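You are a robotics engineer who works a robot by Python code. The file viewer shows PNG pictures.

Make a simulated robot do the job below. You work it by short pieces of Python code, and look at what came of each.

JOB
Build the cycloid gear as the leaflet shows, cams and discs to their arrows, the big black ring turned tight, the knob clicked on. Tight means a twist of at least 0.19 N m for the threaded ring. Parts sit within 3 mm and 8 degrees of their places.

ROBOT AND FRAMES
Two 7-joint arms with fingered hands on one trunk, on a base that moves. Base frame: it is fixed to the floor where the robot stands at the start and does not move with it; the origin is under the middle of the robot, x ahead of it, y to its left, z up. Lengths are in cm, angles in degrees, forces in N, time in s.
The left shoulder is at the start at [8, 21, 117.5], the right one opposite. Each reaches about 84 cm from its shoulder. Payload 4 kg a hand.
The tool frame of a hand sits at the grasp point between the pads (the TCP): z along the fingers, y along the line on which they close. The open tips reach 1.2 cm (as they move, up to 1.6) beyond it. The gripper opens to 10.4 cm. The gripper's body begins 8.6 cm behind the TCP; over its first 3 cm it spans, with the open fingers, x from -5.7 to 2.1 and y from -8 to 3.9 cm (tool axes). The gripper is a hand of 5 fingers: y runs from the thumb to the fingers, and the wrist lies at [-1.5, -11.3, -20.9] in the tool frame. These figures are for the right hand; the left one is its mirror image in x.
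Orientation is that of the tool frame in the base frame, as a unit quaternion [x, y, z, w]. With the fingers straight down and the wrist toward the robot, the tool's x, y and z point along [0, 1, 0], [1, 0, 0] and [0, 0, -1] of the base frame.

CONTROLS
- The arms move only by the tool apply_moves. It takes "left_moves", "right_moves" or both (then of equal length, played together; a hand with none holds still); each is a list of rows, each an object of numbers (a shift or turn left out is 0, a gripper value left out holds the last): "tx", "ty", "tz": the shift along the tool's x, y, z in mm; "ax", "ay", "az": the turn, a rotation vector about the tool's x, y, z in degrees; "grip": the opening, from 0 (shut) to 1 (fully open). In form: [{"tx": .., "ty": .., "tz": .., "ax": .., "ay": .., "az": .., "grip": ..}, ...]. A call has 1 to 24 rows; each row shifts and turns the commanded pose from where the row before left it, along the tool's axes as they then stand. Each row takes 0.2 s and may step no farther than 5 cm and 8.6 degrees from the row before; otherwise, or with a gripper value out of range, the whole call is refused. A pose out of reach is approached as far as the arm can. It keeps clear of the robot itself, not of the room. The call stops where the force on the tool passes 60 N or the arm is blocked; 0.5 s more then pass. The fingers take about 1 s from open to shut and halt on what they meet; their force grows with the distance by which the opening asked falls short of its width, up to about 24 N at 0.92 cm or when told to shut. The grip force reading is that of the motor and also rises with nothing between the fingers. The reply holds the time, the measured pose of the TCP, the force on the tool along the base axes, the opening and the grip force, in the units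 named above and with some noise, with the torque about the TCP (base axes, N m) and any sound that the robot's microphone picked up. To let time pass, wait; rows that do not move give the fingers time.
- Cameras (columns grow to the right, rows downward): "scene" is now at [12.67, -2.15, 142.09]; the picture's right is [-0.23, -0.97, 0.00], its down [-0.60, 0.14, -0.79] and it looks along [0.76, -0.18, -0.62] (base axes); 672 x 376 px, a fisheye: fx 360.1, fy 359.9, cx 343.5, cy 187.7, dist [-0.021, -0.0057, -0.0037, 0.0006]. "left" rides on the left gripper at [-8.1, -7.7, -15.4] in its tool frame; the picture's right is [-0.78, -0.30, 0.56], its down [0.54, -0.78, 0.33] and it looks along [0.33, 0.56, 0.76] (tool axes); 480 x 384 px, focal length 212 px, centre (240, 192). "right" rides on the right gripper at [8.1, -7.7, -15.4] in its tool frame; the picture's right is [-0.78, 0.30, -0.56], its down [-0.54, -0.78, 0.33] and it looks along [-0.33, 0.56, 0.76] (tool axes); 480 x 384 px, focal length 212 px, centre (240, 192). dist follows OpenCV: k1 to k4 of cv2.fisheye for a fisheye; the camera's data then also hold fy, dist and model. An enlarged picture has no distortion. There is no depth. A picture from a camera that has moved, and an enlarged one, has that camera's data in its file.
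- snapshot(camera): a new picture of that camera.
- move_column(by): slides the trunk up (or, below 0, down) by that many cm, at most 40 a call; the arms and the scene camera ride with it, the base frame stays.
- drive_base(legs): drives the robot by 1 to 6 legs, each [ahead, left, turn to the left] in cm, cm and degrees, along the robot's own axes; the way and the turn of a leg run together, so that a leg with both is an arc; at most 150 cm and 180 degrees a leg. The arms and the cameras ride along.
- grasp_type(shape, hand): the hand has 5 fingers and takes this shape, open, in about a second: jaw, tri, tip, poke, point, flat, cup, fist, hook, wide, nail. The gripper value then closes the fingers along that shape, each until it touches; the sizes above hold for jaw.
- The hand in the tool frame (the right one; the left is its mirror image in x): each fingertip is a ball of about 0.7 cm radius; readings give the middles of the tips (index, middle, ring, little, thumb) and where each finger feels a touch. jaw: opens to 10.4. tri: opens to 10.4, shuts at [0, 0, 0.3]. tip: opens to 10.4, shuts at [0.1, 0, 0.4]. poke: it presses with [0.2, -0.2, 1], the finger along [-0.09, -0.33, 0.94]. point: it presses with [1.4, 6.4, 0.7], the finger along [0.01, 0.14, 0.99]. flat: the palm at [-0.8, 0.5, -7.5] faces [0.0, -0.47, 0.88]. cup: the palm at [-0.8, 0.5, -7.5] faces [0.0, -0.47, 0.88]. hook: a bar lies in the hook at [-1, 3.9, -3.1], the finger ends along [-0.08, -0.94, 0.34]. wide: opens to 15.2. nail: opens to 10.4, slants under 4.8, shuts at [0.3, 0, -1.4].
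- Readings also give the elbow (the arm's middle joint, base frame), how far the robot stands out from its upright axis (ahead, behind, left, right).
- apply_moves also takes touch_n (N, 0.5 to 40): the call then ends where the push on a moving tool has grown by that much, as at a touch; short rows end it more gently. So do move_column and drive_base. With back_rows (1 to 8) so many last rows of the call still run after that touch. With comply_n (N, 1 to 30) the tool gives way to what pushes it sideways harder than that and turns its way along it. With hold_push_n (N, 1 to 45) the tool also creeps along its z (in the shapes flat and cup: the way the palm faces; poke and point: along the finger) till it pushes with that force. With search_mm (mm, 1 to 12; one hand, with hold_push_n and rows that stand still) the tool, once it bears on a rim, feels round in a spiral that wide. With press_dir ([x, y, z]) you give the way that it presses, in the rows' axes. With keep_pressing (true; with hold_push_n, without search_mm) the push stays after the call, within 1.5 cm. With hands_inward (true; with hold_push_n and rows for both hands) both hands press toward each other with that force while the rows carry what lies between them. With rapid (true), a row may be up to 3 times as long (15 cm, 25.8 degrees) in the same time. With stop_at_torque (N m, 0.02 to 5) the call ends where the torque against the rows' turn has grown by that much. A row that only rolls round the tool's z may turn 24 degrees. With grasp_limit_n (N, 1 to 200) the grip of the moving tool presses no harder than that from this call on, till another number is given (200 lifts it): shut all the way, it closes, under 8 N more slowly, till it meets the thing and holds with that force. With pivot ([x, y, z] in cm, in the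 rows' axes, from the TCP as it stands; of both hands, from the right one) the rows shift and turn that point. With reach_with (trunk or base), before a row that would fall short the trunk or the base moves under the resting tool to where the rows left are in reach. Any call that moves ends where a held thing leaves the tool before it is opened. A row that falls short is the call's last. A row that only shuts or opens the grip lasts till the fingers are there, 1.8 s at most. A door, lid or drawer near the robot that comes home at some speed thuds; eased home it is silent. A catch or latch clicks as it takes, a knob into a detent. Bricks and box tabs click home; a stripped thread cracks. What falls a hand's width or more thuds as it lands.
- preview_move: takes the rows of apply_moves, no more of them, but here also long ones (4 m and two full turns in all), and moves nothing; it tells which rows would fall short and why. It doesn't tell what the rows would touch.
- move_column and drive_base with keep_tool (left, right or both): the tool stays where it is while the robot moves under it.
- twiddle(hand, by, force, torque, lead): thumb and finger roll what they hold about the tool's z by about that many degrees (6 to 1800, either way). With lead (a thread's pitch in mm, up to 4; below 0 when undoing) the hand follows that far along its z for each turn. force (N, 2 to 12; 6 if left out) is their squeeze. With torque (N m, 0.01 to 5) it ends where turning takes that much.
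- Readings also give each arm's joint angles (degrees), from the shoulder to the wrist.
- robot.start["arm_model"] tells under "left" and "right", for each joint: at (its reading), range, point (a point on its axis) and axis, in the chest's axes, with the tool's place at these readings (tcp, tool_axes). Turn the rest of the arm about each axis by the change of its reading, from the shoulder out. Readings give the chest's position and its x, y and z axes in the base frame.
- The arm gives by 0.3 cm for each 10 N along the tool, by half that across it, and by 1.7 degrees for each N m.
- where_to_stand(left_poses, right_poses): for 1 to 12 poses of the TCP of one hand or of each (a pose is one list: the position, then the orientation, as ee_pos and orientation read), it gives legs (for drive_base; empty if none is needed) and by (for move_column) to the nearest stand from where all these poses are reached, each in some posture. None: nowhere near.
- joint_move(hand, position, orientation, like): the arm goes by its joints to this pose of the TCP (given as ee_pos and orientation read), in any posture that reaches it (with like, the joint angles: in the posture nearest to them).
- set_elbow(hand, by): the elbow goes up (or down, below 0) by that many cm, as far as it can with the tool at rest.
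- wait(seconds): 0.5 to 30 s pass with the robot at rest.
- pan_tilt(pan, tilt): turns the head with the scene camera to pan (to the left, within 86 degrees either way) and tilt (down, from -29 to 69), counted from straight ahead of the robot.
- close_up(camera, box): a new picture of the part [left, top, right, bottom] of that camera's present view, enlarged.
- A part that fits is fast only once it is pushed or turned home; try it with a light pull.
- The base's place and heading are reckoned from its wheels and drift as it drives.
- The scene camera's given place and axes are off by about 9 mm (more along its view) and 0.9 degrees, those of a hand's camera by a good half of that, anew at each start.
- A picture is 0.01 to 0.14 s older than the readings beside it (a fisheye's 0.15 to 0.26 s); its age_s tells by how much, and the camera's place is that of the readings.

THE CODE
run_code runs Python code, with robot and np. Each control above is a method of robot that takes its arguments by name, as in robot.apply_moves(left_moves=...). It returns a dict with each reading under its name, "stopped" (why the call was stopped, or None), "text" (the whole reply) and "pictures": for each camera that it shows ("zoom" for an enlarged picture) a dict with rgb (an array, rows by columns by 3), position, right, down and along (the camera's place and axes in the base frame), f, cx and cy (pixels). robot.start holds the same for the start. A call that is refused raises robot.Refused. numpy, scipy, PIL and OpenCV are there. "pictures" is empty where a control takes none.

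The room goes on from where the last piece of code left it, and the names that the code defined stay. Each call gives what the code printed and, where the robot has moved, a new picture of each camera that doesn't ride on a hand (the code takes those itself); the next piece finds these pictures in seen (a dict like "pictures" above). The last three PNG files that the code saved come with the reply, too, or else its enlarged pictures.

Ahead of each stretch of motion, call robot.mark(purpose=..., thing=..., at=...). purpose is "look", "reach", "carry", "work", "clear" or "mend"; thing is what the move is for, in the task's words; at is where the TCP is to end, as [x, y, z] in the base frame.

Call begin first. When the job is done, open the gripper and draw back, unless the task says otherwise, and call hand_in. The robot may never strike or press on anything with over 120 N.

Request:
begin()

```text
The code runs in /workdir/runs/start0.
clock: 0.0
left_ee_pos: [50.05, 43.65, 113.48]
left_orientation: [0.706, 0.708, -0.001, 0.001]
left_contact_force: [-0.3, 0.3, 0.8]
left_moment: [0.0, 0.03, -0.02]
left_gripper_width: 10.34
left_finger_force: 0.0
left_shape: jaw
left_fingertips: [[-0.61, 5.8, 0.26], [1.07, 5.82, 0.42], [2.9, 6.05, 0.0], [4.31, 5.72, -1.85], [0.04, -5.9, 0.18]]
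left_joint angles: [71.8, 88.1, -49.9, 82.8, 77.2, -92.6, 5.7]
left_elbow: [15.8, 49.78, 115.44]
right_ee_pos: [41.35, -37.01, 102.81]
right_orientation: [0.707, 0.707, -0.001, -0.001]
right_contact_force: [0.5, 0.0, -0.2]
right_moment: [-0.02, -0.02, 0.02]
right_gripper_width: 10.34
right_finger_force: 0.1
right_shape: jaw
right_fingertips: [[0.61, 5.84, 0.33], [-1.04, 5.86, 0.39], [-2.78, 5.91, 0.06], [-4.24, 5.66, -1.87], [-0.02, -5.89, 0.25]]
right_joint angles: [63.0, 49.5, -28.0, 115.4, 48.3, -115.3, 1.4]
right_elbow: [16.91, -40.75, 96.47]
trunk travel left (down, up): [-55.0, 29.0]
robot x, y, heading: [-0.19, 0.08, 0.0]
stands out: [57.7, 27.0, 55.8, 47.9]
chest position: [0.33, 0.04, 117.49]
chest axes: [[1.0, 0.0, -0.0021], [0.0, 1.0, -0.0003], [0.0021, 0.0003, 1.0]]
head pan, tilt: [-13.1, 38.1]
at 0 s; pictures: scene
```

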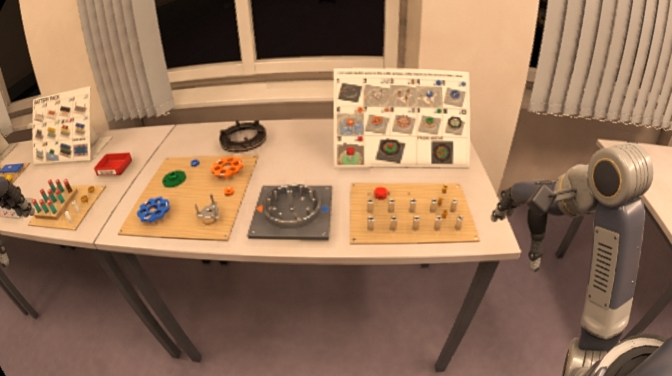

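```python
from PIL import Image
import json
print(robot.start.keys())
p=robot.start['pictures']['scene']
print({k:v for k,v in p.items() if k!='rgb'})
def sv(pic,name): Image.fromarray(np.asarray(pic['rgb']).astype(np.uint8)).save(name)
r=robot.close_up(camera='scene',box=[328,62,476,174])
z=r['pictures']['zoom'];print(z['rgb'].shape,{k:v for k,v in z.items() if k!='rgb'})
sv(z,'leaf.png')
r=robot.close_up(camera='scene',box=[112,110,282,250]);sv(r['pictures']['zoom'],'l.png');zl=r['pictures']['zoom']
r=robot.close_up(camera='scene',box=[240,160,490,260]);sv(r['pictures']['zoom'],'r.png');zr=r['pictures']['zoom']
print(r['text'])
print(robot.start['arm_model'])
```

```text
dict_keys(['stopped', 'text', 'clock', 'left_ee_pos', 'left_orientation', 'left_contact_force', 'left_moment', 'left_gripper_width', 'left_finger_force', 'left_shape', 'left_fingertips', 'left_joint angles', 'left_elbow', 'right_ee_pos', 'right_orientation', 'right_contact_force', 'right_moment', 'right_gripper_width', 'right_finger_force', 'right_shape', 'right_fingertips', 'right_joint angles', 'right_elbow', 'trunk travel left (down, up)', 'robot x, y, heading', 'stands out', 'chest position', 'chest axes', 'head pan, tilt', 'pictures', 'arm_model'])
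{'position': array([ 12.67,  -2.15, 142.09]), 'right': array([-2.273e-01, -9.738e-01,  8.000e-04]), 'down': array([-0.6027,  0.1401, -0.7856]), 'along': array([ 0.7649, -0.1791, -0.6188]), 'f': 360.1, 'cx': 343.5, 'cy': 187.7, 'fy': 359.9, 'dist': array([-0.021 , -0.0057, -0.0037,  0.0006]), 'model': 'fisheye', 'age_s': 0.198}
(672, 672, 3) {'position': array([ 12.67,  -2.15, 142.09]), 'right': array([-2.273e-01, -9.738e-01,  8.000e-04]), 'down': array([-0.6027,  0.1401, -0.7856]), 'along': array([ 0.7649, -0.1791, -0.6188]), 'f': 1489.2, 'cx': 67.0, 'cy': 651.2, 'age_s': 0.198}
2.52 times; it has an f, cx and cy of its own
{'left': {'at': [71.84, 88.11, -49.9, 82.78, 77.2, -92.57, 5.66], 'range': [[-107.0, 107.0], [-66.0, 124.0], [-147.0, 147.0], [2.0, 147.0], [-164.0, 164.0], [-115.0, 115.0], [-172.0, 172.0]], 'point': [[7.74, 20.96, 7.03], [7.75, 20.96, 0.03], [10.56, 29.51, -0.26], [15.64, 49.89, -2.22], [22.55, 47.02, 4.11], [38.16, 45.03, 17.09], [42.39, 45.03, 11.51]], 'axis': [[-0.0021, -0.0003, 1.0], [0.9502, -0.3117, 0.0019], [-0.3116, -0.9497, 0.0321], [0.6058, -0.2245, -0.7633], [-0.7654, 0.0973, -0.6361], [-0.0775, -0.9952, -0.059], [-0.6039, -0.0002, 0.7971]], 'slides': [False, False, False, False, False, False, False], 'tcp': [49.57, 43.53, -3.8], 'tool_axes': [[-0.0011, 1.0, -0.0006], [1.0, 0.0011, 0.0026], [0.0026, -0.0006, -1.0]]}, 'right': {'at': [62.95, 49.53, -28.01, 115.43, 48.29, -115.3, 1.42], 'range': [[-107.0, 107.0], [-66.0, 124.0], [-147.0, 147.0], [2.0, 147.0], [-164.0, 164.0], [-115.0, 115.0], [-172.0, 172.0]], 'point': [[7.74, -21.04, 7.02], [7.75, -21.04, 0.02], [10.88, -27.13, -5.82], [16.82, -40.76, -20.78], [20.05, -39.07, -11.68], [29.49, -38.61, 6.4], [33.71, -38.61, 0.82]], 'axis': [[0.0021, 0.0003, -1.0], [-0.8906, -0.4547, -0.002],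 [0.3473, -0.6773, -0.6486], [-0.6485, -0.673, 0.3556], [0.4627, 0.0225, 0.8862], [0.0198, -0.9997, 0.0151], [0.6036, -0.0001, -0.7973]], 'slides': [False, False, False, False, False, False, False], 'tcp': [40.88, -37.11, -14.5], 'tool_axes': [[-0.0001, 1.0, -0.0001], [1.0, 0.0001, 0.0022], [0.0022, -0.0001, -1.0]]}}
at 0 s; pictures: leaf.png, l.png, r.png
```

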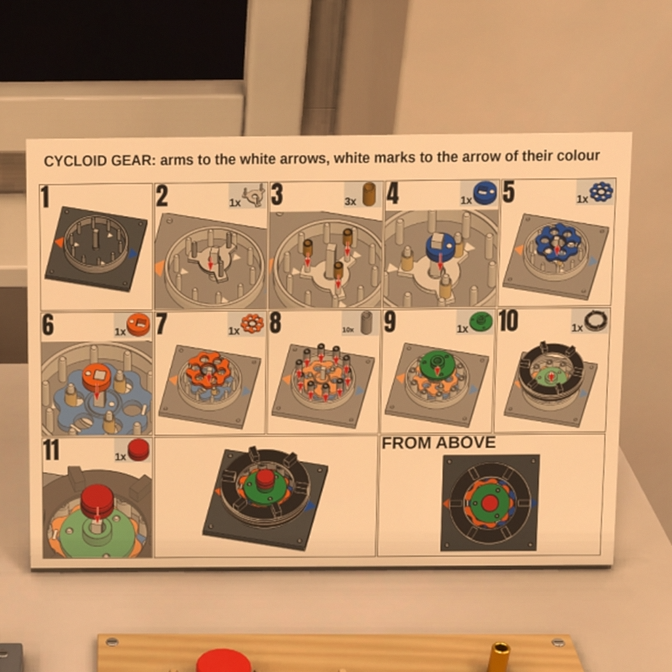

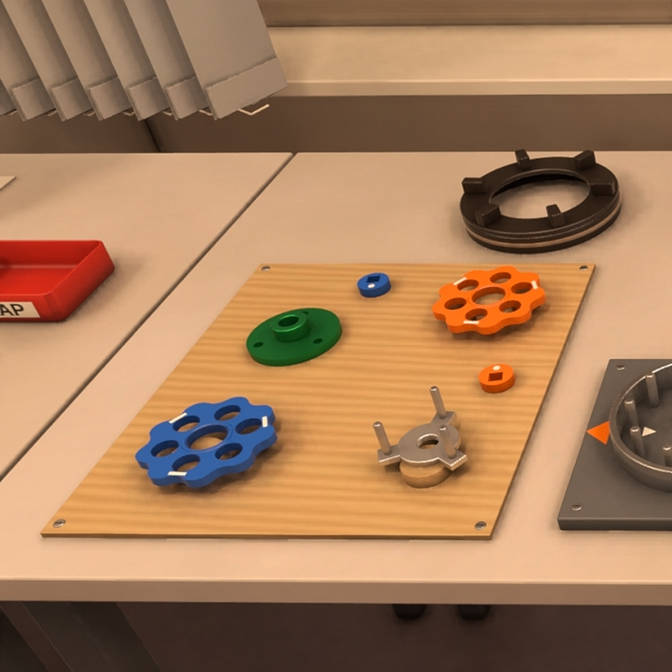

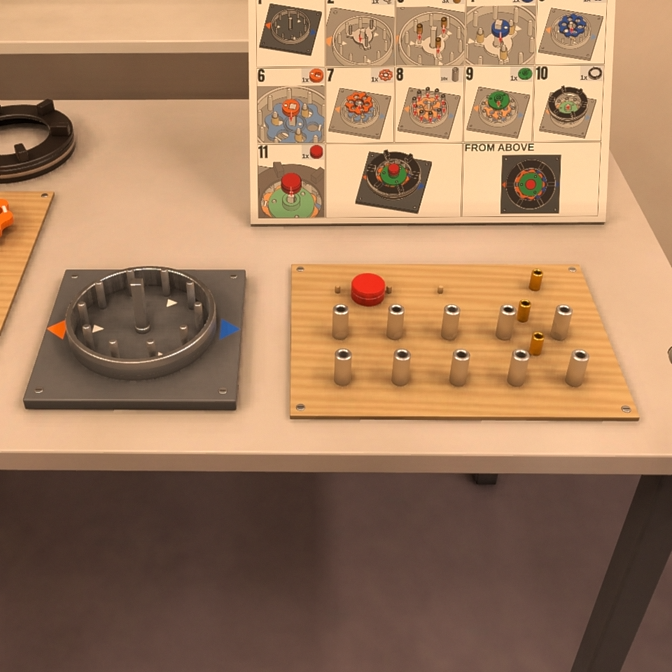

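```python
def cu(box,name,cam='scene'):
    r=robot.close_up(camera=cam,box=box); z=r['pictures']['zoom']; sv(z,name); print(name,r['text'],z['f'],z['cx'],z['cy']); return z
cu([334,76,390,136],'a.png');cu([384,76,446,136],'b.png');cu([420,76,476,136],'c.png')
```

```text
a.png 6.96 times; it has an f, cx and cy of its own 2506.8 201.4 922.7
b.png 6.96 times; it has an f, cx and cy of its own 2506.8 -188.3 933.4
c.png 6.96 times; it has an f, cx and cy of its own 2506.8 -440.3 944.6
at 0 s; pictures: a.png, b.png, c.png
```

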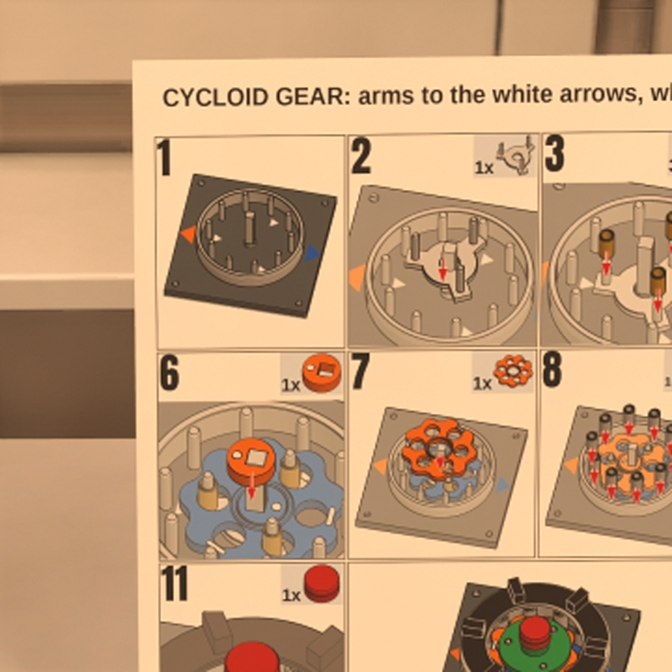

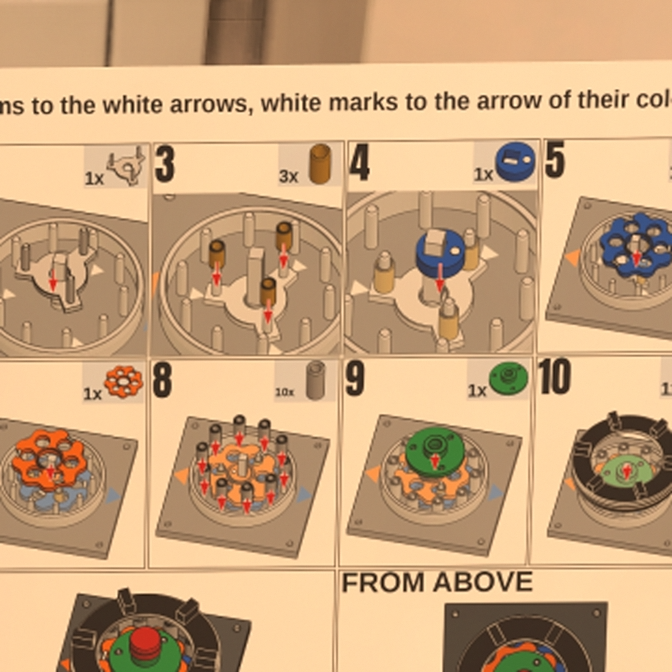

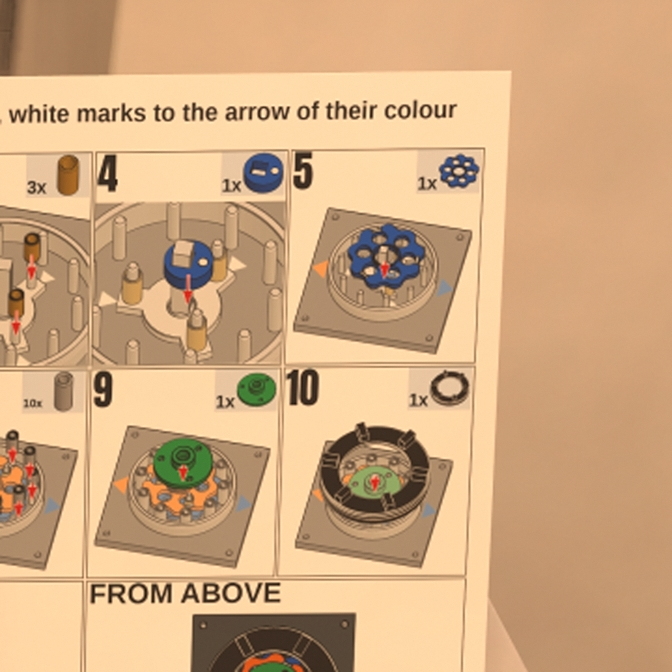

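```python
cu([334,122,400,172],'a.png');cu([400,122,466,172],'b.png');zh=cu([244,170,336,246],'c.png')
```

```text
a.png 6.96 times; it has an f, cx and cy of its own 2506.8 168.4 624.2
b.png 6.96 times; it has an f, cx and cy of its own 2506.8 -312.6 633.2
c.png 6.96 times; it has an f, cx and cy of its own 2506.8 721.7 188.6
at 0 s; pictures: a.png, b.png, c.png
```

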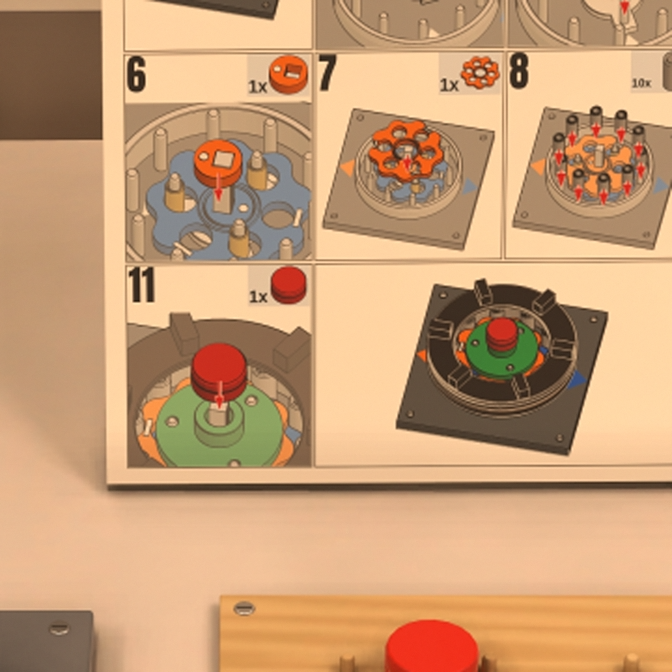

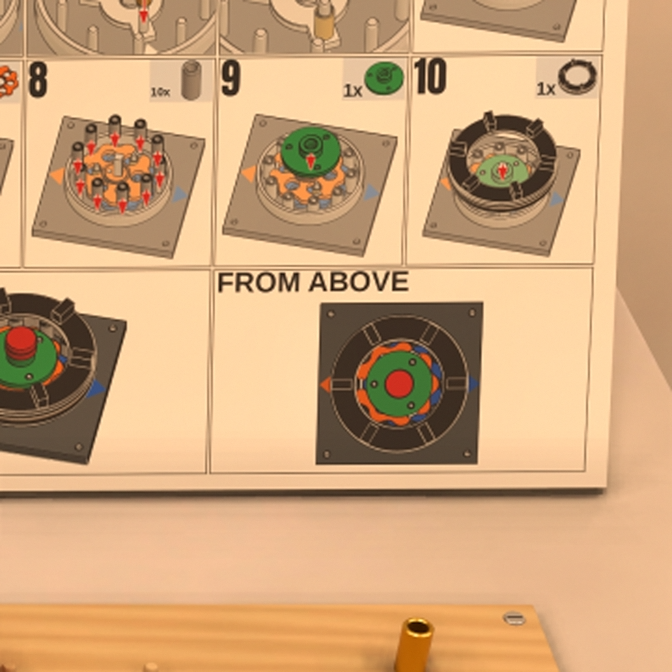

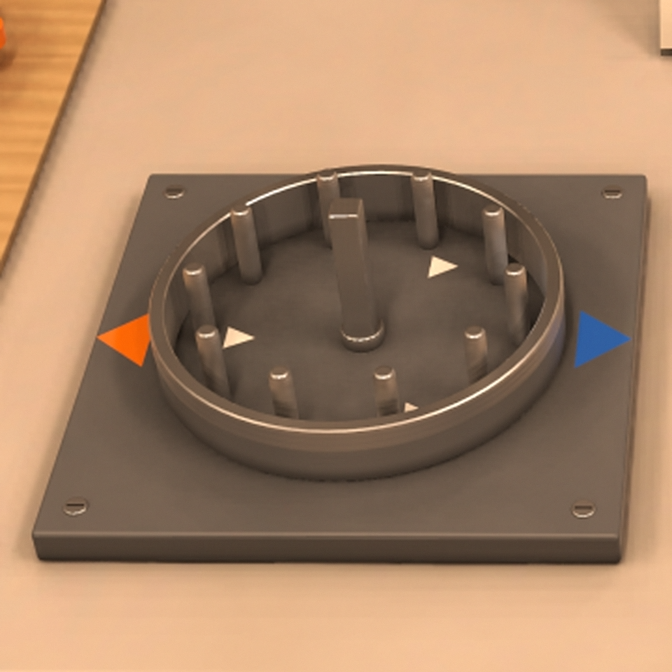

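```python
z1=cu([128,182,188,236],'a.png');z2=cu([182,180,242,234],'b.png');z3=cu([185,146,250,204],'c.png')
```

```text
a.png 6.96 times; it has an f, cx and cy of its own 2506.8 1786.8 163.4
b.png 6.96 times; it has an f, cx and cy of its own 2506.8 1309.7 189.7
c.png 6.96 times; it has an f, cx and cy of its own 2506.8 1266.0 431.6
at 0 s; pictures: a.png, b.png, c.png
```

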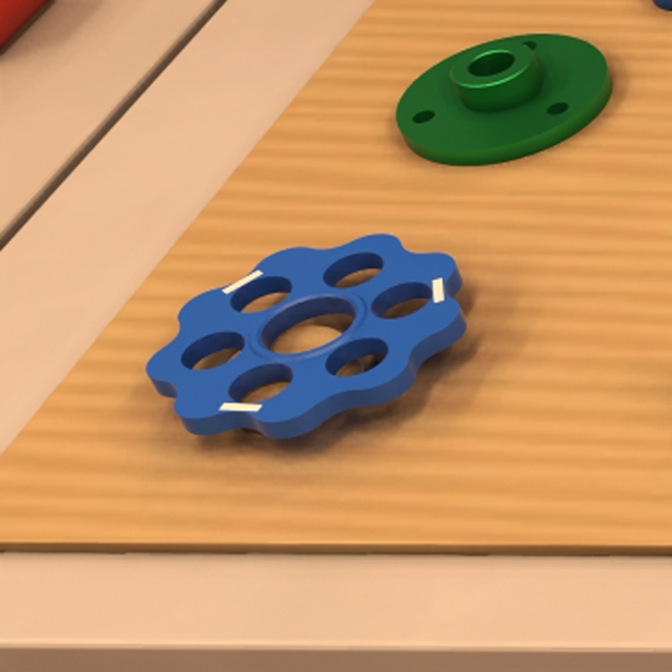

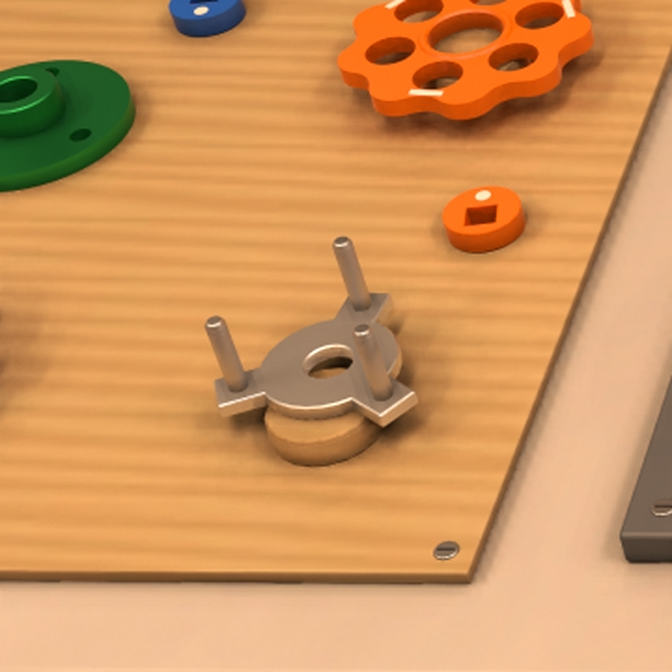

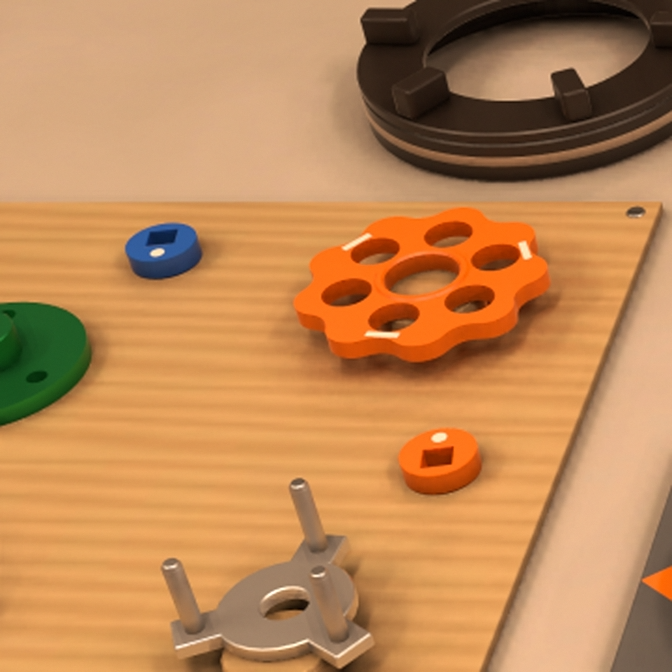

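```python
z4=cu([212,108,274,164],'a.png');z5=cu([150,150,206,204],'b.png');z6=cu([355,170,475,245],'c.png')
```

```text
a.png 6.96 times; it has an f, cx and cy of its own 2506.8 1071.1 717.2
b.png 6.96 times; it has an f, cx and cy of its own 2506.8 1597.5 419.8
c.png 5.25 times; it has an f, cx and cy of its own 1892.0 -61.0 225.1
at 0 s; pictures: a.png, b.png, c.png
```

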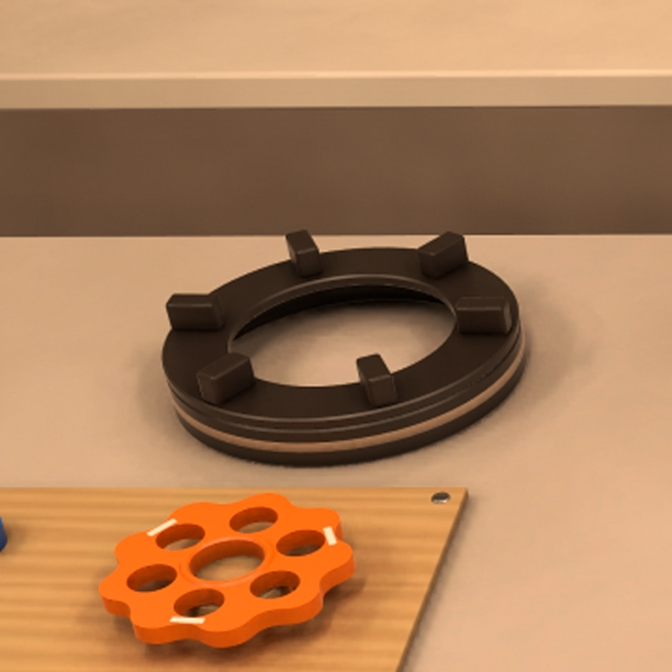

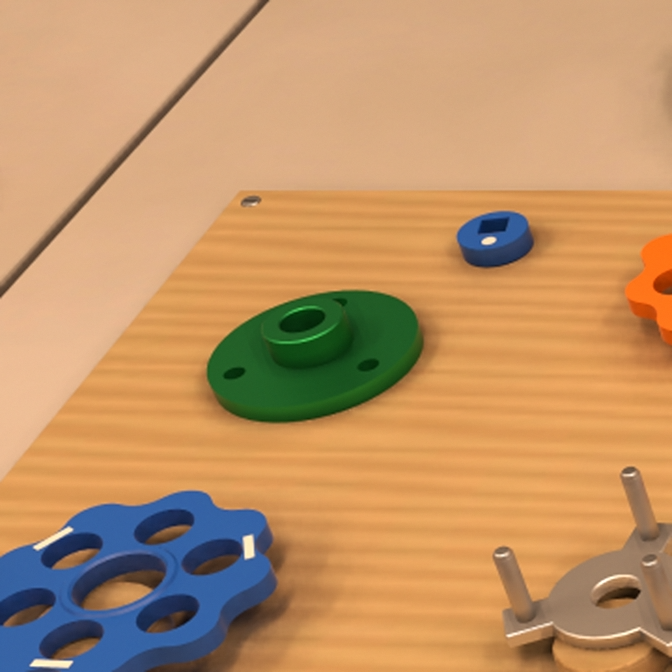

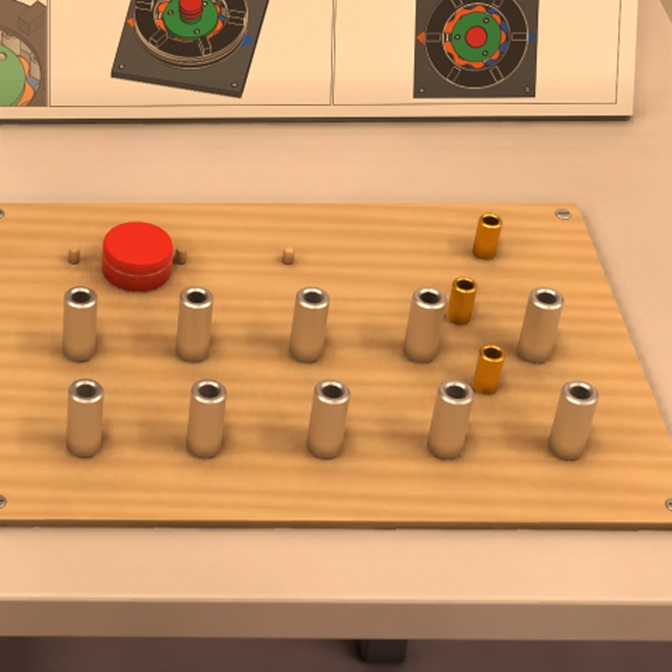

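```python
sl=robot.snapshot(camera='left')['pictures']['left']; sr=robot.snapshot(camera='right')['pictures']['right']
for s,n in((sl,'a.png'),(sr,'b.png')):
    print({k:v for k,v in s.items() if k!='rgb'})
    Image.fromarray(s['rgb']).resize((960,768),Image.LANCZOS).save(n)
```

```text
{'position': array([ 42.43,  35.62, 128.92]), 'right': array([-0.297 , -0.7773, -0.5547]), 'down': array([-0.7784,  0.5335, -0.3308]), 'along': array([ 0.553 ,  0.3335, -0.7635]), 'f': 212.0, 'cx': 240.0, 'cy': 192.0, 'age_s': 0.02}
{'position': array([ 33.71, -28.93, 118.26]), 'right': array([ 0.2967, -0.776 ,  0.5566]), 'down': array([-0.7774, -0.5348, -0.3311]), 'along': array([ 0.5546, -0.3344, -0.762 ]), 'f': 212.0, 'cx': 240.0, 'cy': 192.0, 'age_s': 0.031}
at 0 s; pictures: a.png, b.png
```

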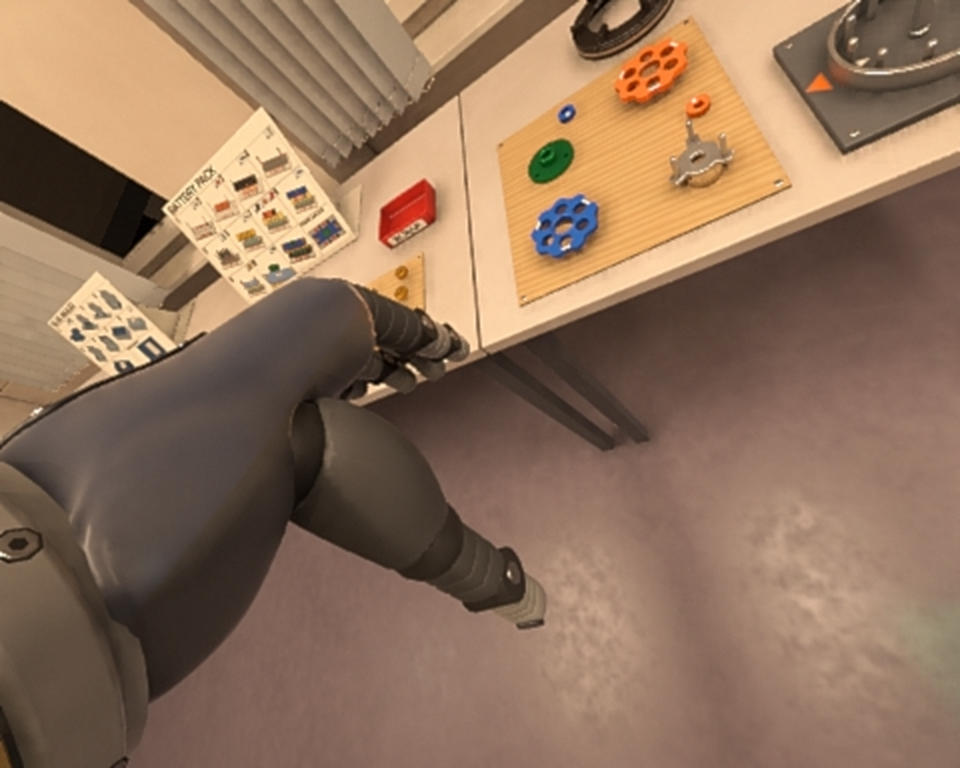

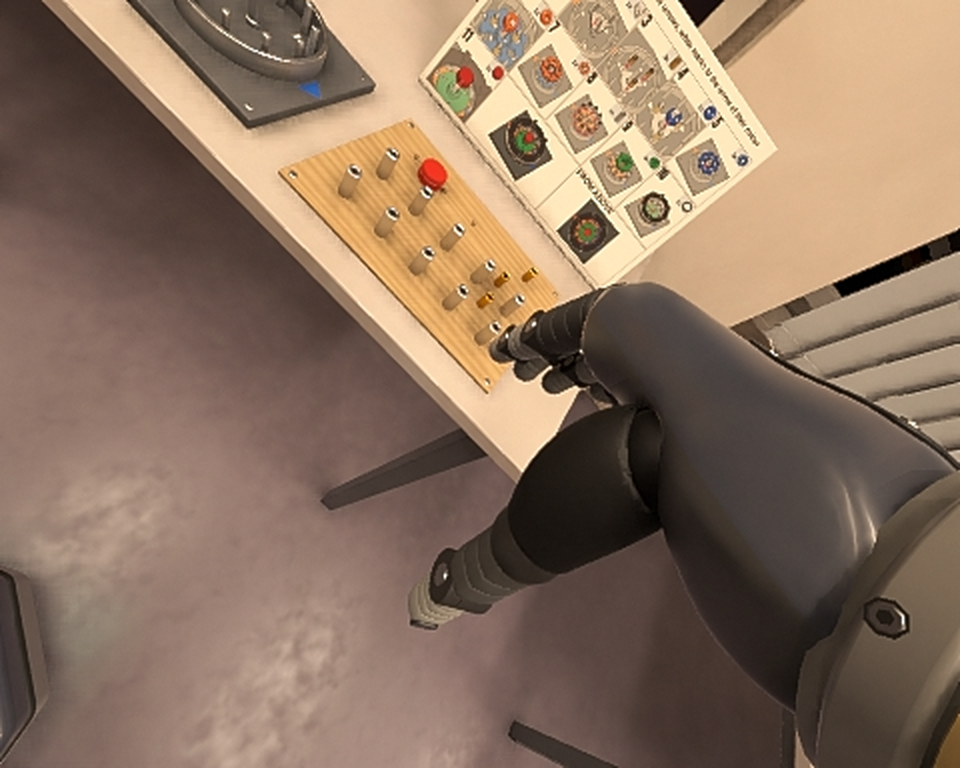

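```python
import cv2
from scipy.spatial.transform import Rotation as Rot
from scipy.optimize import least_squares
np.set_printoptions(precision=2,suppress=True,linewidth=150)
def camR(p):
    M=np.array([p['right'],p['down'],p['along']],float).T
    U,_,Vt=np.linalg.svd(M); return U@Vt
def ray(p,u,v):
    if p.get('model')=='fisheye':
        K=np.array([[p['f'],0,p['cx']],[0,p['fy'],p['cy']],[0,0,1]])
        x,y=cv2.fisheye.undistortPoints(np.array([[[u,v]]],float),K,np.array(p['dist'],float))[0,0]
    else: x,y=(u-p['cx'])/p['f'],(v-p['cy'])/p['f']
    d=camR(p)@np.array([x,y,1.]); return d/np.linalg.norm(d)
def proj(p,P):
    P=np.atleast_2d(np.asarray(P,float)); c=(P-np.asarray(p['position']))@camR(p)
    if p.get('model')=='fisheye':
        K=np.array([[p['f'],0,p['cx']],[0,p['fy'],p['cy']],[0,0,1]])
        return cv2.fisheye.distortPoints((c[:,:2]/c[:,2:])[None],K,np.array(p['dist'],float))[0]
    return np.c_[c[:,0]/c[:,2]*p['f']+p['cx'],c[:,1]/c[:,2]*p['f']+p['cy']]
def hit(p,u,v,z):
    d=ray(p,u,v);o=np.asarray(p['position']);return o+d*(z-o[2])/d[2]
def tri(obs):
    A=np.zeros((3,3));b=np.zeros(3)
    for p,u,v in obs:
        d=ray(p,u,v);M=np.eye(3)-np.outer(d,d);A+=M;b+=M@p['position']
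    X=np.linalg.solve(A,b)
    return X,[round(float(np.linalg.norm(np.cross(X-p['position'],ray(p,u,v)))),2) for p,u,v in obs]
print(tri([(zl,59,523),(sl,523/2,299/2)]))
print(tri([(zl,480,525),(sl,779/2,183/2)]))
print(tri([(zl,266,267),(sl,501/2,146/2)]))
print(tri([(zl,584,267),(sl,689/2,21/2)]))
print('plate',tri([(zh,76,507),(sl,854/2,134/2)]),tri([(zh,174,191),(sl,789/2,45/2)]))
print('plate',tri([(zh,583,510),(sr,248/2,107/2)]),tri([(zh,612,191),(sr,363/2,84/2)]))
print(tri([(zr,300,407),(sr,293/2,175/2)]))
print(tri([(zr,626,408),(sr,486/2,382/2)]))
print(tri([(zr,299,268),(sr,411/2,125/2)]))
print(tri([(zr,572,269),(sr,555/2,293/2)]))
```

```text
(array([87.61, 45.74, 77.95]), [0.59, 0.59])
(array([77.14, 12.82, 80.02]), [0.18, 0.18])
(array([119.43,  35.32,  80.4 ]), [0.62, 0.62])
(array([109.91,   3.75,  81.28]), [0.2, 0.2])
plate (array([76.34,  5.45, 80.94]), [0.09, 0.09]) (array([92.53,  1.13, 81.51]), [0.17, 0.17])
plate (array([ 70.24, -10.96,  83.35]), [0.3, 0.3]) (array([ 87.46, -15.33,  82.35]), [0.09, 0.09])
(array([ 67.51, -17.48,  82.49]), [0.28, 0.28])
(array([ 58.8 , -44.27,  84.59]), [0.06, 0.06])
(array([ 86.84, -22.43,  82.77]), [0.24, 0.24])
(array([ 78.1 , -49.39,  84.25]), [0.03, 0.03])
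at 0 s; pictures: none, as the robot has not moved
```

```python
for nm,pp,u,v,z in [('shaft',zh,362,335,82),('edgeL',zl,0,581,81),('edgeR',zr,660,456,81),('carrier',z2,330,362,83.5),('bdisc',z1,310,323,83.5),('odisc',z3,423,273,83.5),('ocam',z3,440,453,82.3),('bcam',z3,163,243,82.3),('green',z5,302,319,83.2),('ring',z4,342,330,83.5),('knob',z6,137,243,83),('s0',z6,85,388,84.5),('s4',z6,580,391,84.5),('s9',z6,546,295,84.5),('b',z6,489,219,83.5),('leafL',zr,252,224,81),('leafR',zr,605,223,81)]:
    print(nm,hit(pp,u,v,z))
AM=robot.start['arm_model']
def fk(hand,q,full=False):
    m=AM[hand];R=np.eye(3);t=np.zeros(3);pts=[];axs=[]
    for i in range(7):
        a=np.array(m['axis'][i]);a=a/np.linalg.norm(a);p=np.array(m['point'][i])
        pts.append(R@p+t);axs.append(R@a)
        Ri=Rot.from_rotvec(a*np.radians(q[i]-m['at'][i])).as_matrix()
        t=t+R@(p-Ri@p);R=R@Ri
    P=R@np.array(m['tcp'])+t; Rt=R@np.array(m['tool_axes']).T
    return (P,Rt,np.array(pts),np.array(axs)) if full else (P,Rt)
def ik(hand,P,R,q0,it=60,margin=2):
    rg=np.array(AM[hand]['range']);q=np.array(q0,float)
    for k in range(it):
        p,Rt,pts,axs=fk(hand,q,True)
        e=np.r_[P-p,20*Rot.from_matrix(R@Rt.T).as_rotvec()]
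        if np.linalg.norm(e)<0.05: break
        J=np.vstack([np.cross(axs,p-pts).T,20*axs.T])
        free=np.ones(7)
        for _ in range(3):
            Jf=J*free
            dq=np.degrees(Jf.T@np.linalg.solve(Jf@Jf.T+4*np.eye(6),e))
            bad=((q<=rg[:,0]+margin+1e-6)&(dq<0))|((q>=rg[:,1]-margin-1e-6)&(dq>0))
            if not bad.any():break
            free[bad]=0
        dq*=min(1,20/max(1e-9,np.abs(dq).max()))
        q=np.clip(q+dq,rg[:,0]+margin,rg[:,1]-margin)
    return q,np.linalg.norm(e)
R0=np.array([[0,1,0],[1,0,0],[0,0,-1.]]).T
def Rz(a): return Rot.from_euler('z',a,degrees=True).as_matrix()
def Rdown(yaw): return Rz(yaw)@R0
def yawrange(hand,P):
    q0,e=ik(hand,P,Rdown(0),AM[hand]['at'],it=100)
    if e>0.3: return None
    out=[]
    for s in(-1,1):
        q=q0;last=0
        for y in range(10,181,10):
            q,e=ik(hand,P,Rdown(s*y),q,it=30)
            if e>0.3:break
            last=s*y
        out.append(last)
    return out
import time;t=time.time()
for dz in(-33,-23):
  for D in(38,45,52):
    print(dz,D,'L hous',yawrange('left',np.array([D,0,dz])),'R hous',yawrange('right',np.array([D,0,dz])),'L far',yawrange('left',np.array([D+22,36,dz])),'L ring',yawrange('left',np.array([D+36,18,dz])),'R slv',yawrange('right',np.array([D-5,-20,dz])),yawrange('right',np.array([D-5,-40,dz])))
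print(time.time()-t)
```

```text
shaft [81.58 -4.97 82.  ]
edgeL [77.97 45.66 81.  ]
edgeR [ 55.8  -46.78  81.  ]
carrier [83.38 16.23 83.5 ]
bdisc [88.   33.18 83.5 ]
odisc [103.18  12.21  83.5 ]
ocam [92.42 11.51 82.3 ]
bcam [109.86  23.35  82.3 ]
green [103.53  29.78  83.2 ]
ring [121.47   7.57  83.5 ]
knob [ 82.07 -28.54  83.  ]
s0 [ 71.02 -22.47  84.5 ]
s4 [ 65.87 -43.77  84.5 ]
s9 [ 72.23 -45.4   84.5 ]
b [ 79.32 -46.15  83.5 ]
leafL [ 98.06 -19.63  81.  ]
leafR [ 88.89 -60.    81.  ]
-33 38 L hous [-180, 80] R hous [-170, 180] L far [-80, 130] L ring [-40, 50] R slv [-120, 180] [-180, 180]
-33 45 L hous [-180, 100] R hous [-160, 180] L far [-50, 90] L ring None R slv [-180, 180] [-180, 180]
-33 52 L hous [-160, 130] R hous [-130, 160] L far [-10, 50] L ring None R slv [-180, 180] [-180, 160]
-23 38 L hous [-180, 100] R hous [-100, 180] L far [-90, 130] L ring [-40, 50] R slv [-80, 180] [-40, 180]
-23 45 L hous [-180, 110] R hous [-110, 180] L far [-50, 100] L ring None R slv [-110, 180] [-180, 180]
-23 52 L hous [-170, 120] R hous [-120, 170] L far [-20, 60] L ring None R slv [-130, 180] [-180, 160]
3.1130144596099854
at 0 s; pictures: none, as the robot has not moved
```

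```python
robot.mark(purpose='reach',thing='the stand before the gear housing',at=[83,-41,103])
r=robot.drive_base(legs=[[43.0,9.2,-13.5]])
print(r['text'])
robot.mark(purpose='look',thing='gear housing and parts',at=list(r['right_ee_pos']))
r=robot.pan_tilt(pan=0,tilt=60)
print(r['text'])
```

```text
clock: 3.4
left_ee_pos: [102.43, 34.69, 113.4]
left_orientation: [0.786, 0.618, -0.002, -0.001]
left_contact_force: [-0.2, 0.1, -0.2]
left_moment: [0.01, 0.01, 0.03]
left_gripper_width: 10.34
left_finger_force: 0.1
left_shape: jaw
left_fingertips: [[-0.61, 5.8, 0.26], [1.07, 5.82, 0.42], [2.9, 6.05, 0.0], [4.31, 5.72, -1.85], [0.04, -5.9, 0.18]]
left_joint angles: [71.8, 88.1, -49.9, 82.7, 77.2, -92.6, 5.6]
left_elbow: [70.5, 48.83, 115.12]
right_ee_pos: [74.84, -41.65, 102.88]
right_orientation: [0.786, 0.618, -0.002, -0.001]
right_contact_force: [-1.0, 0.1, 0.3]
right_moment: [0.02, 0.0, 0.01]
right_gripper_width: 10.34
right_finger_force: 0.1
right_shape: jaw
right_fingertips: [[0.61, 5.84, 0.33], [-1.04, 5.86, 0.39], [-2.78, 5.91, 0.06], [-4.24, 5.66, -1.87], [-0.02, -5.89, 0.25]]
right_joint angles: [62.9, 49.6, -28.0, 115.4, 48.3, -115.3, 1.4]
right_elbow: [50.52, -39.39, 96.74]
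trunk travel left (down, up): [-55.0, 29.0]
robot x, y, heading: [43.22, 4.22, -13.5]
stands out: [57.8, 27.0, 55.8, 47.9]
chest position: [43.69, 4.18, 117.51]
chest axes: [[0.9716, -0.2366, -0.0027], [0.2366, 0.9716, -0.0004], [0.0027, -0.0002, 1.0]]
head pan, tilt: [-13.1, 38.1]
clock: 4.6
left_ee_pos: [102.35, 34.79, 113.43]
left_orientation: [0.786, 0.618, -0.002, -0.001]
left_contact_force: [0.9, 0.3, -0.1]
left_moment: [0.01, -0.01, -0.03]
left_gripper_width: 10.34
left_finger_force: 0.0
left_shape: jaw
left_fingertips: [[-0.61, 5.8, 0.26], [1.07, 5.82, 0.42], [2.9, 6.05, 0.0], [4.31, 5.72, -1.85], [0.04, -5.9, 0.18]]
left_joint angles: [71.8, 88.1, -49.9, 82.8, 77.2, -92.6, 5.7]
left_elbow: [70.5, 48.83, 115.12]
right_ee_pos: [74.65, -41.63, 102.78]
right_orientation: [0.786, 0.618, -0.002, -0.001]
right_contact_force: [-0.3, -0.4, 0.0]
right_moment: [-0.02, -0.03, -0.02]
right_gripper_width: 10.34
right_finger_force: 0.1
right_shape: jaw
right_fingertips: [[0.61, 5.84, 0.33], [-1.04, 5.86, 0.39], [-2.78, 5.91, 0.06], [-4.24, 5.66, -1.87], [-0.02, -5.89, 0.25]]
right_joint angles: [62.9, 49.6, -28.0, 115.4, 48.3, -115.4, 1.4]
right_elbow: [50.29, -39.83, 96.69]
trunk travel left (down, up): [-55.0, 29.0]
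robot x, y, heading: [43.22, 4.22, -13.5]
stands out: [57.7, 27.0, 55.8, 47.9]
chest position: [43.63, 4.06, 117.43]
chest axes: [[0.9716, -0.2366, -0.0021], [0.2366, 0.9716, -0.0003], [0.0021, -0.0002, 1.0]]
head pan, tilt: [-0.1, 59.9]
at 5 s; pictures: scene
```

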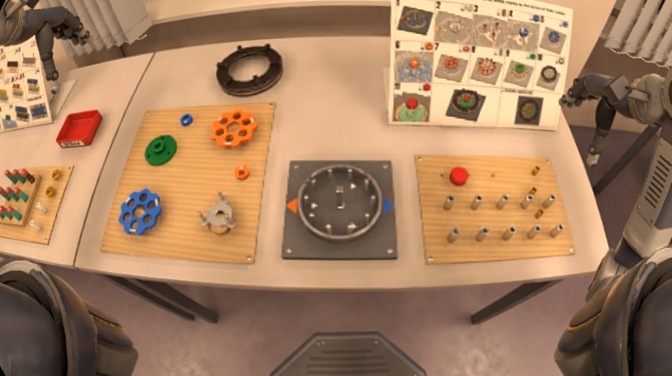

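```python
S1=seen['scene'];print({k:v for k,v in S1.items() if k!='rgb'})
Z={}
Z['h']=cu([280,150,400,266],'a.png');Z['h2']=cu([296,158,386,246],'b.png');Z['R']=cu([408,130,588,280],'c.png')
```

```text
{'position': array([ 53.75,   1.65, 138.83]), 'right': array([-0.24, -0.97,  0.  ]), 'down': array([-0.84,  0.21, -0.5 ]), 'along': array([ 0.48, -0.12, -0.87]), 'f': 360.1, 'cx': 343.5, 'cy': 187.7, 'fy': 359.9, 'dist': array([-0.02, -0.01, -0.  ,  0.  ]), 'model': 'fisheye', 'age_s': 0.219}
a.png 5.45 times; it has an f, cx and cy of its own 1963.6 356.0 220.5
b.png 6.96 times; it has an f, cx and cy of its own 2506.8 353.8 233.9
c.png 2.80 times; it has an f, cx and cy of its own 1009.5 -183.3 273.4
at 5 s; pictures: a.png, b.png, c.png
```

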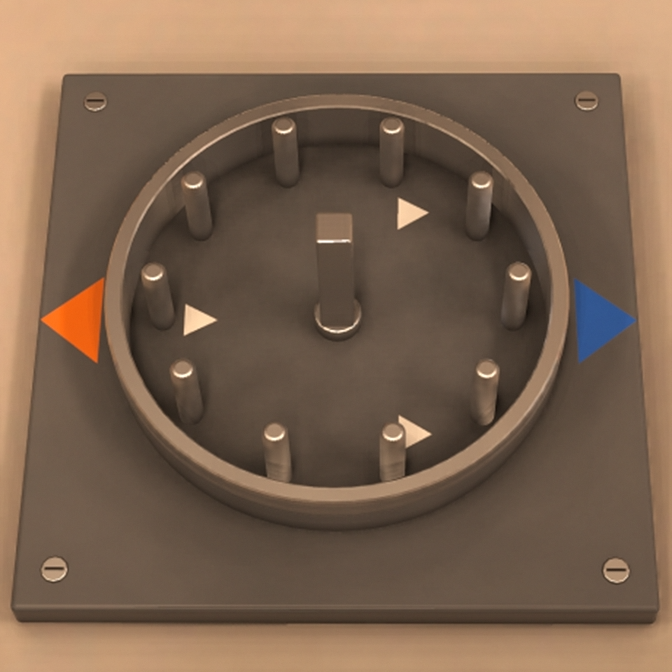

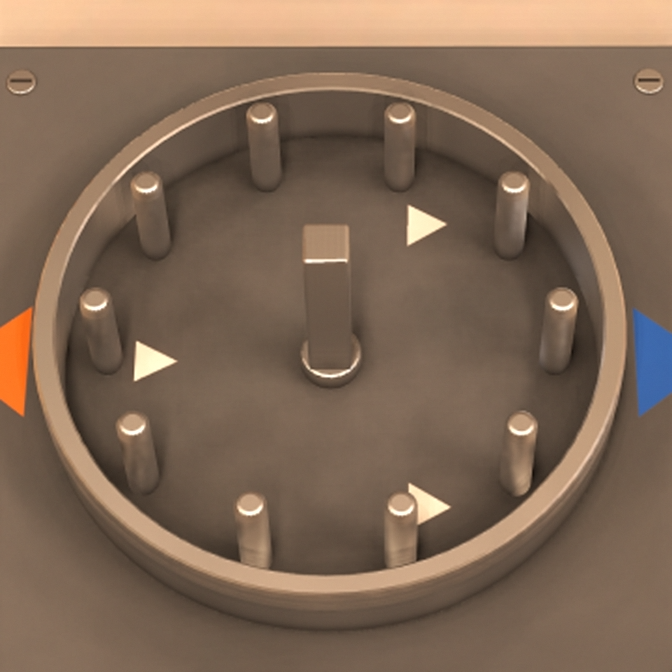

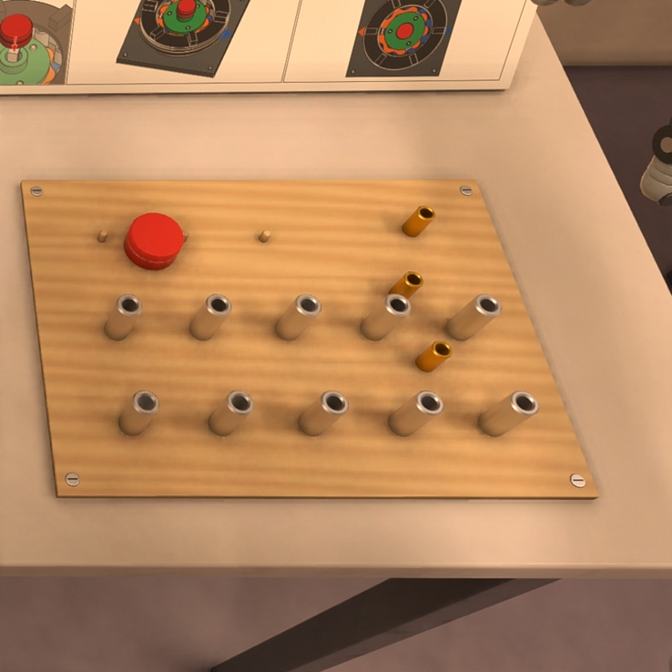

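```python
Z['L']=cu([96,90,286,276],'a.png');Z['car']=cu([190,160,266,240],'b.png');Z['bd']=cu([110,178,174,244],'c.png')
```

```text
a.png 2.65 times; it has an f, cx and cy of its own 953.8 825.7 352.4
b.png 6.96 times; it has an f, cx and cy of its own 2506.8 1187.0 242.9
c.png 6.96 times; it has an f, cx and cy of its own 2506.8 1952.0 141.0
at 5 s; pictures: a.png, b.png, c.png
```

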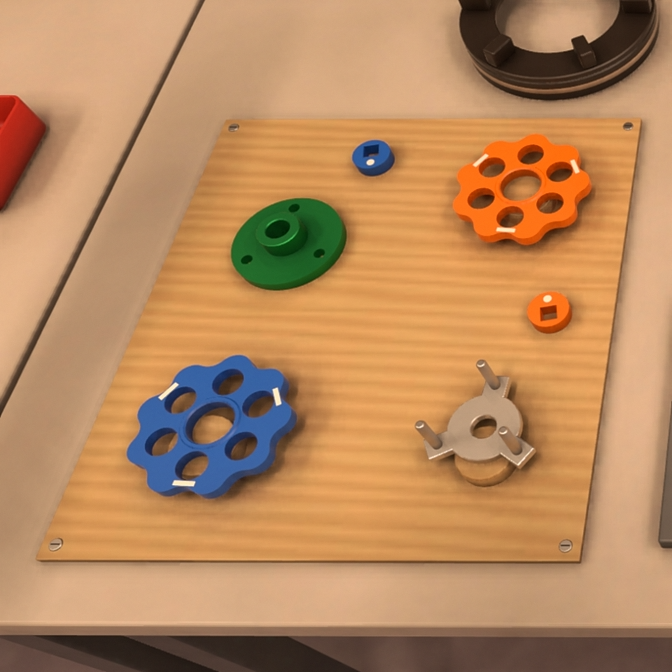

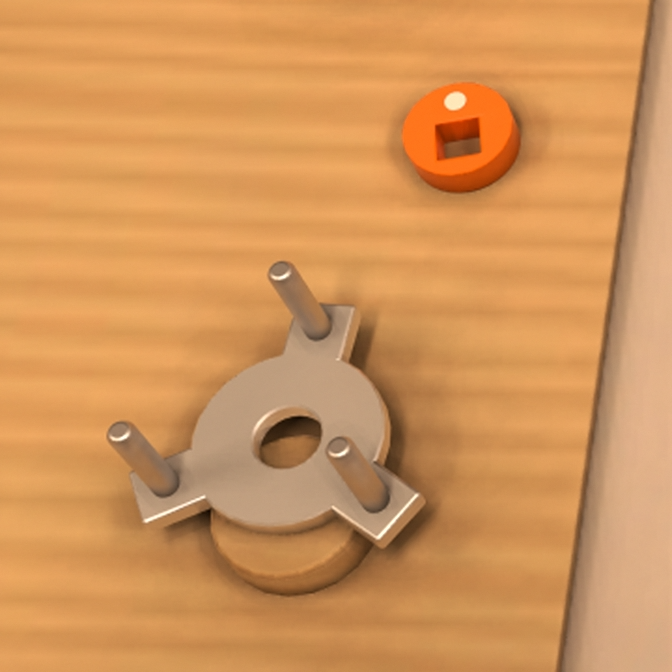

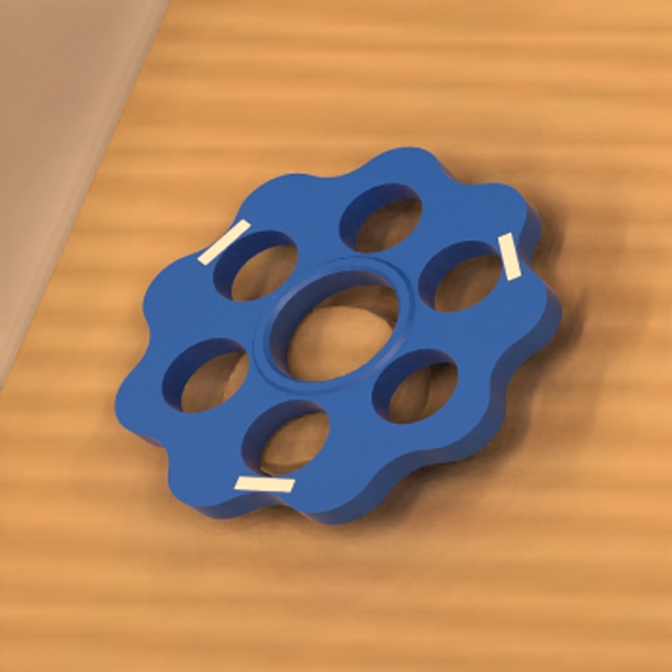

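```python
Z['od']=cu([200,100,270,166],'a.png');Z['gr']=cu([138,106,202,170],'b.png');Z['ring']=cu([212,34,290,106],'c.png')
```

```text
a.png 6.96 times; it has an f, cx and cy of its own 2506.8 1137.8 744.1
b.png 6.96 times; it has an f, cx and cy of its own 2506.8 1688.8 731.8
c.png 6.96 times; it has an f, cx and cy of its own 2506.8 1044.2 1233.5
at 5 s; pictures: a.png, b.png, c.png
```

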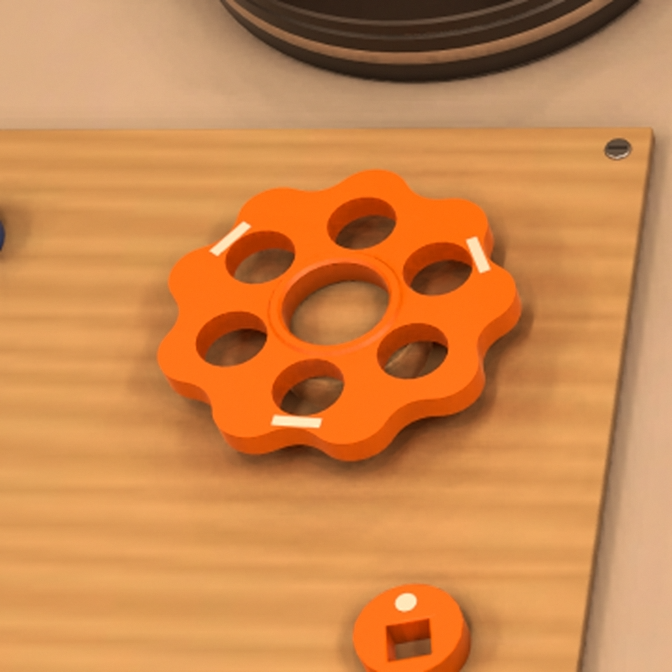

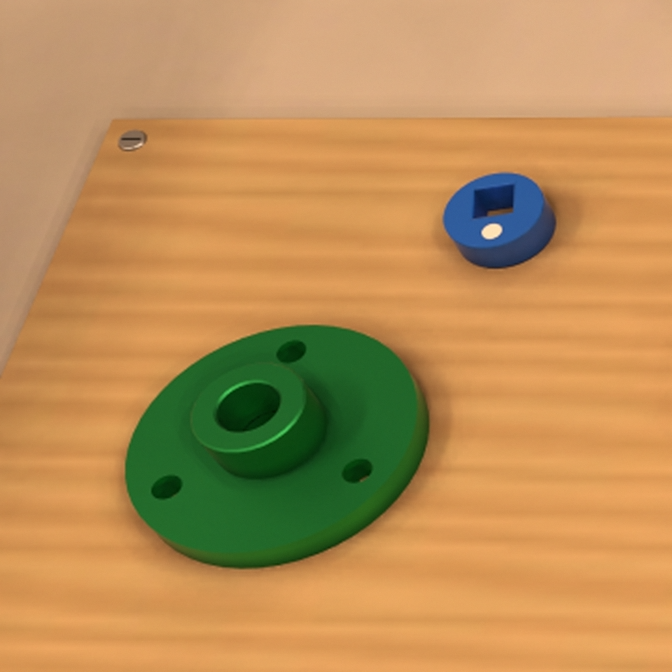

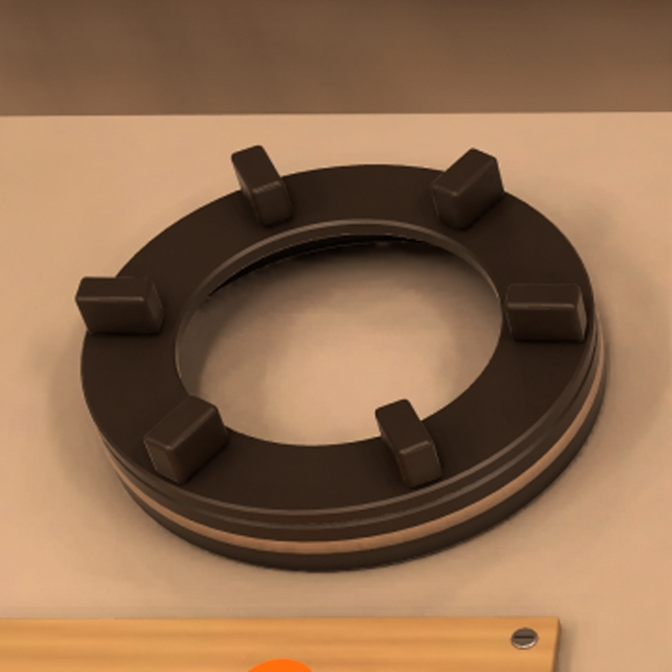

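```python
sl1=robot.snapshot(camera='left')['pictures']['left']; sr1=robot.snapshot(camera='right')['pictures']['right']
def big(s,n,k=2): Image.fromarray(s['rgb']).resize((s['rgb'].shape[1]*k,s['rgb'].shape[0]*k),Image.LANCZOS).save(n)
big(sl1,'a.png');big(sr1,'b.png')
```

```text
at 5 s; pictures: a.png, b.png
```

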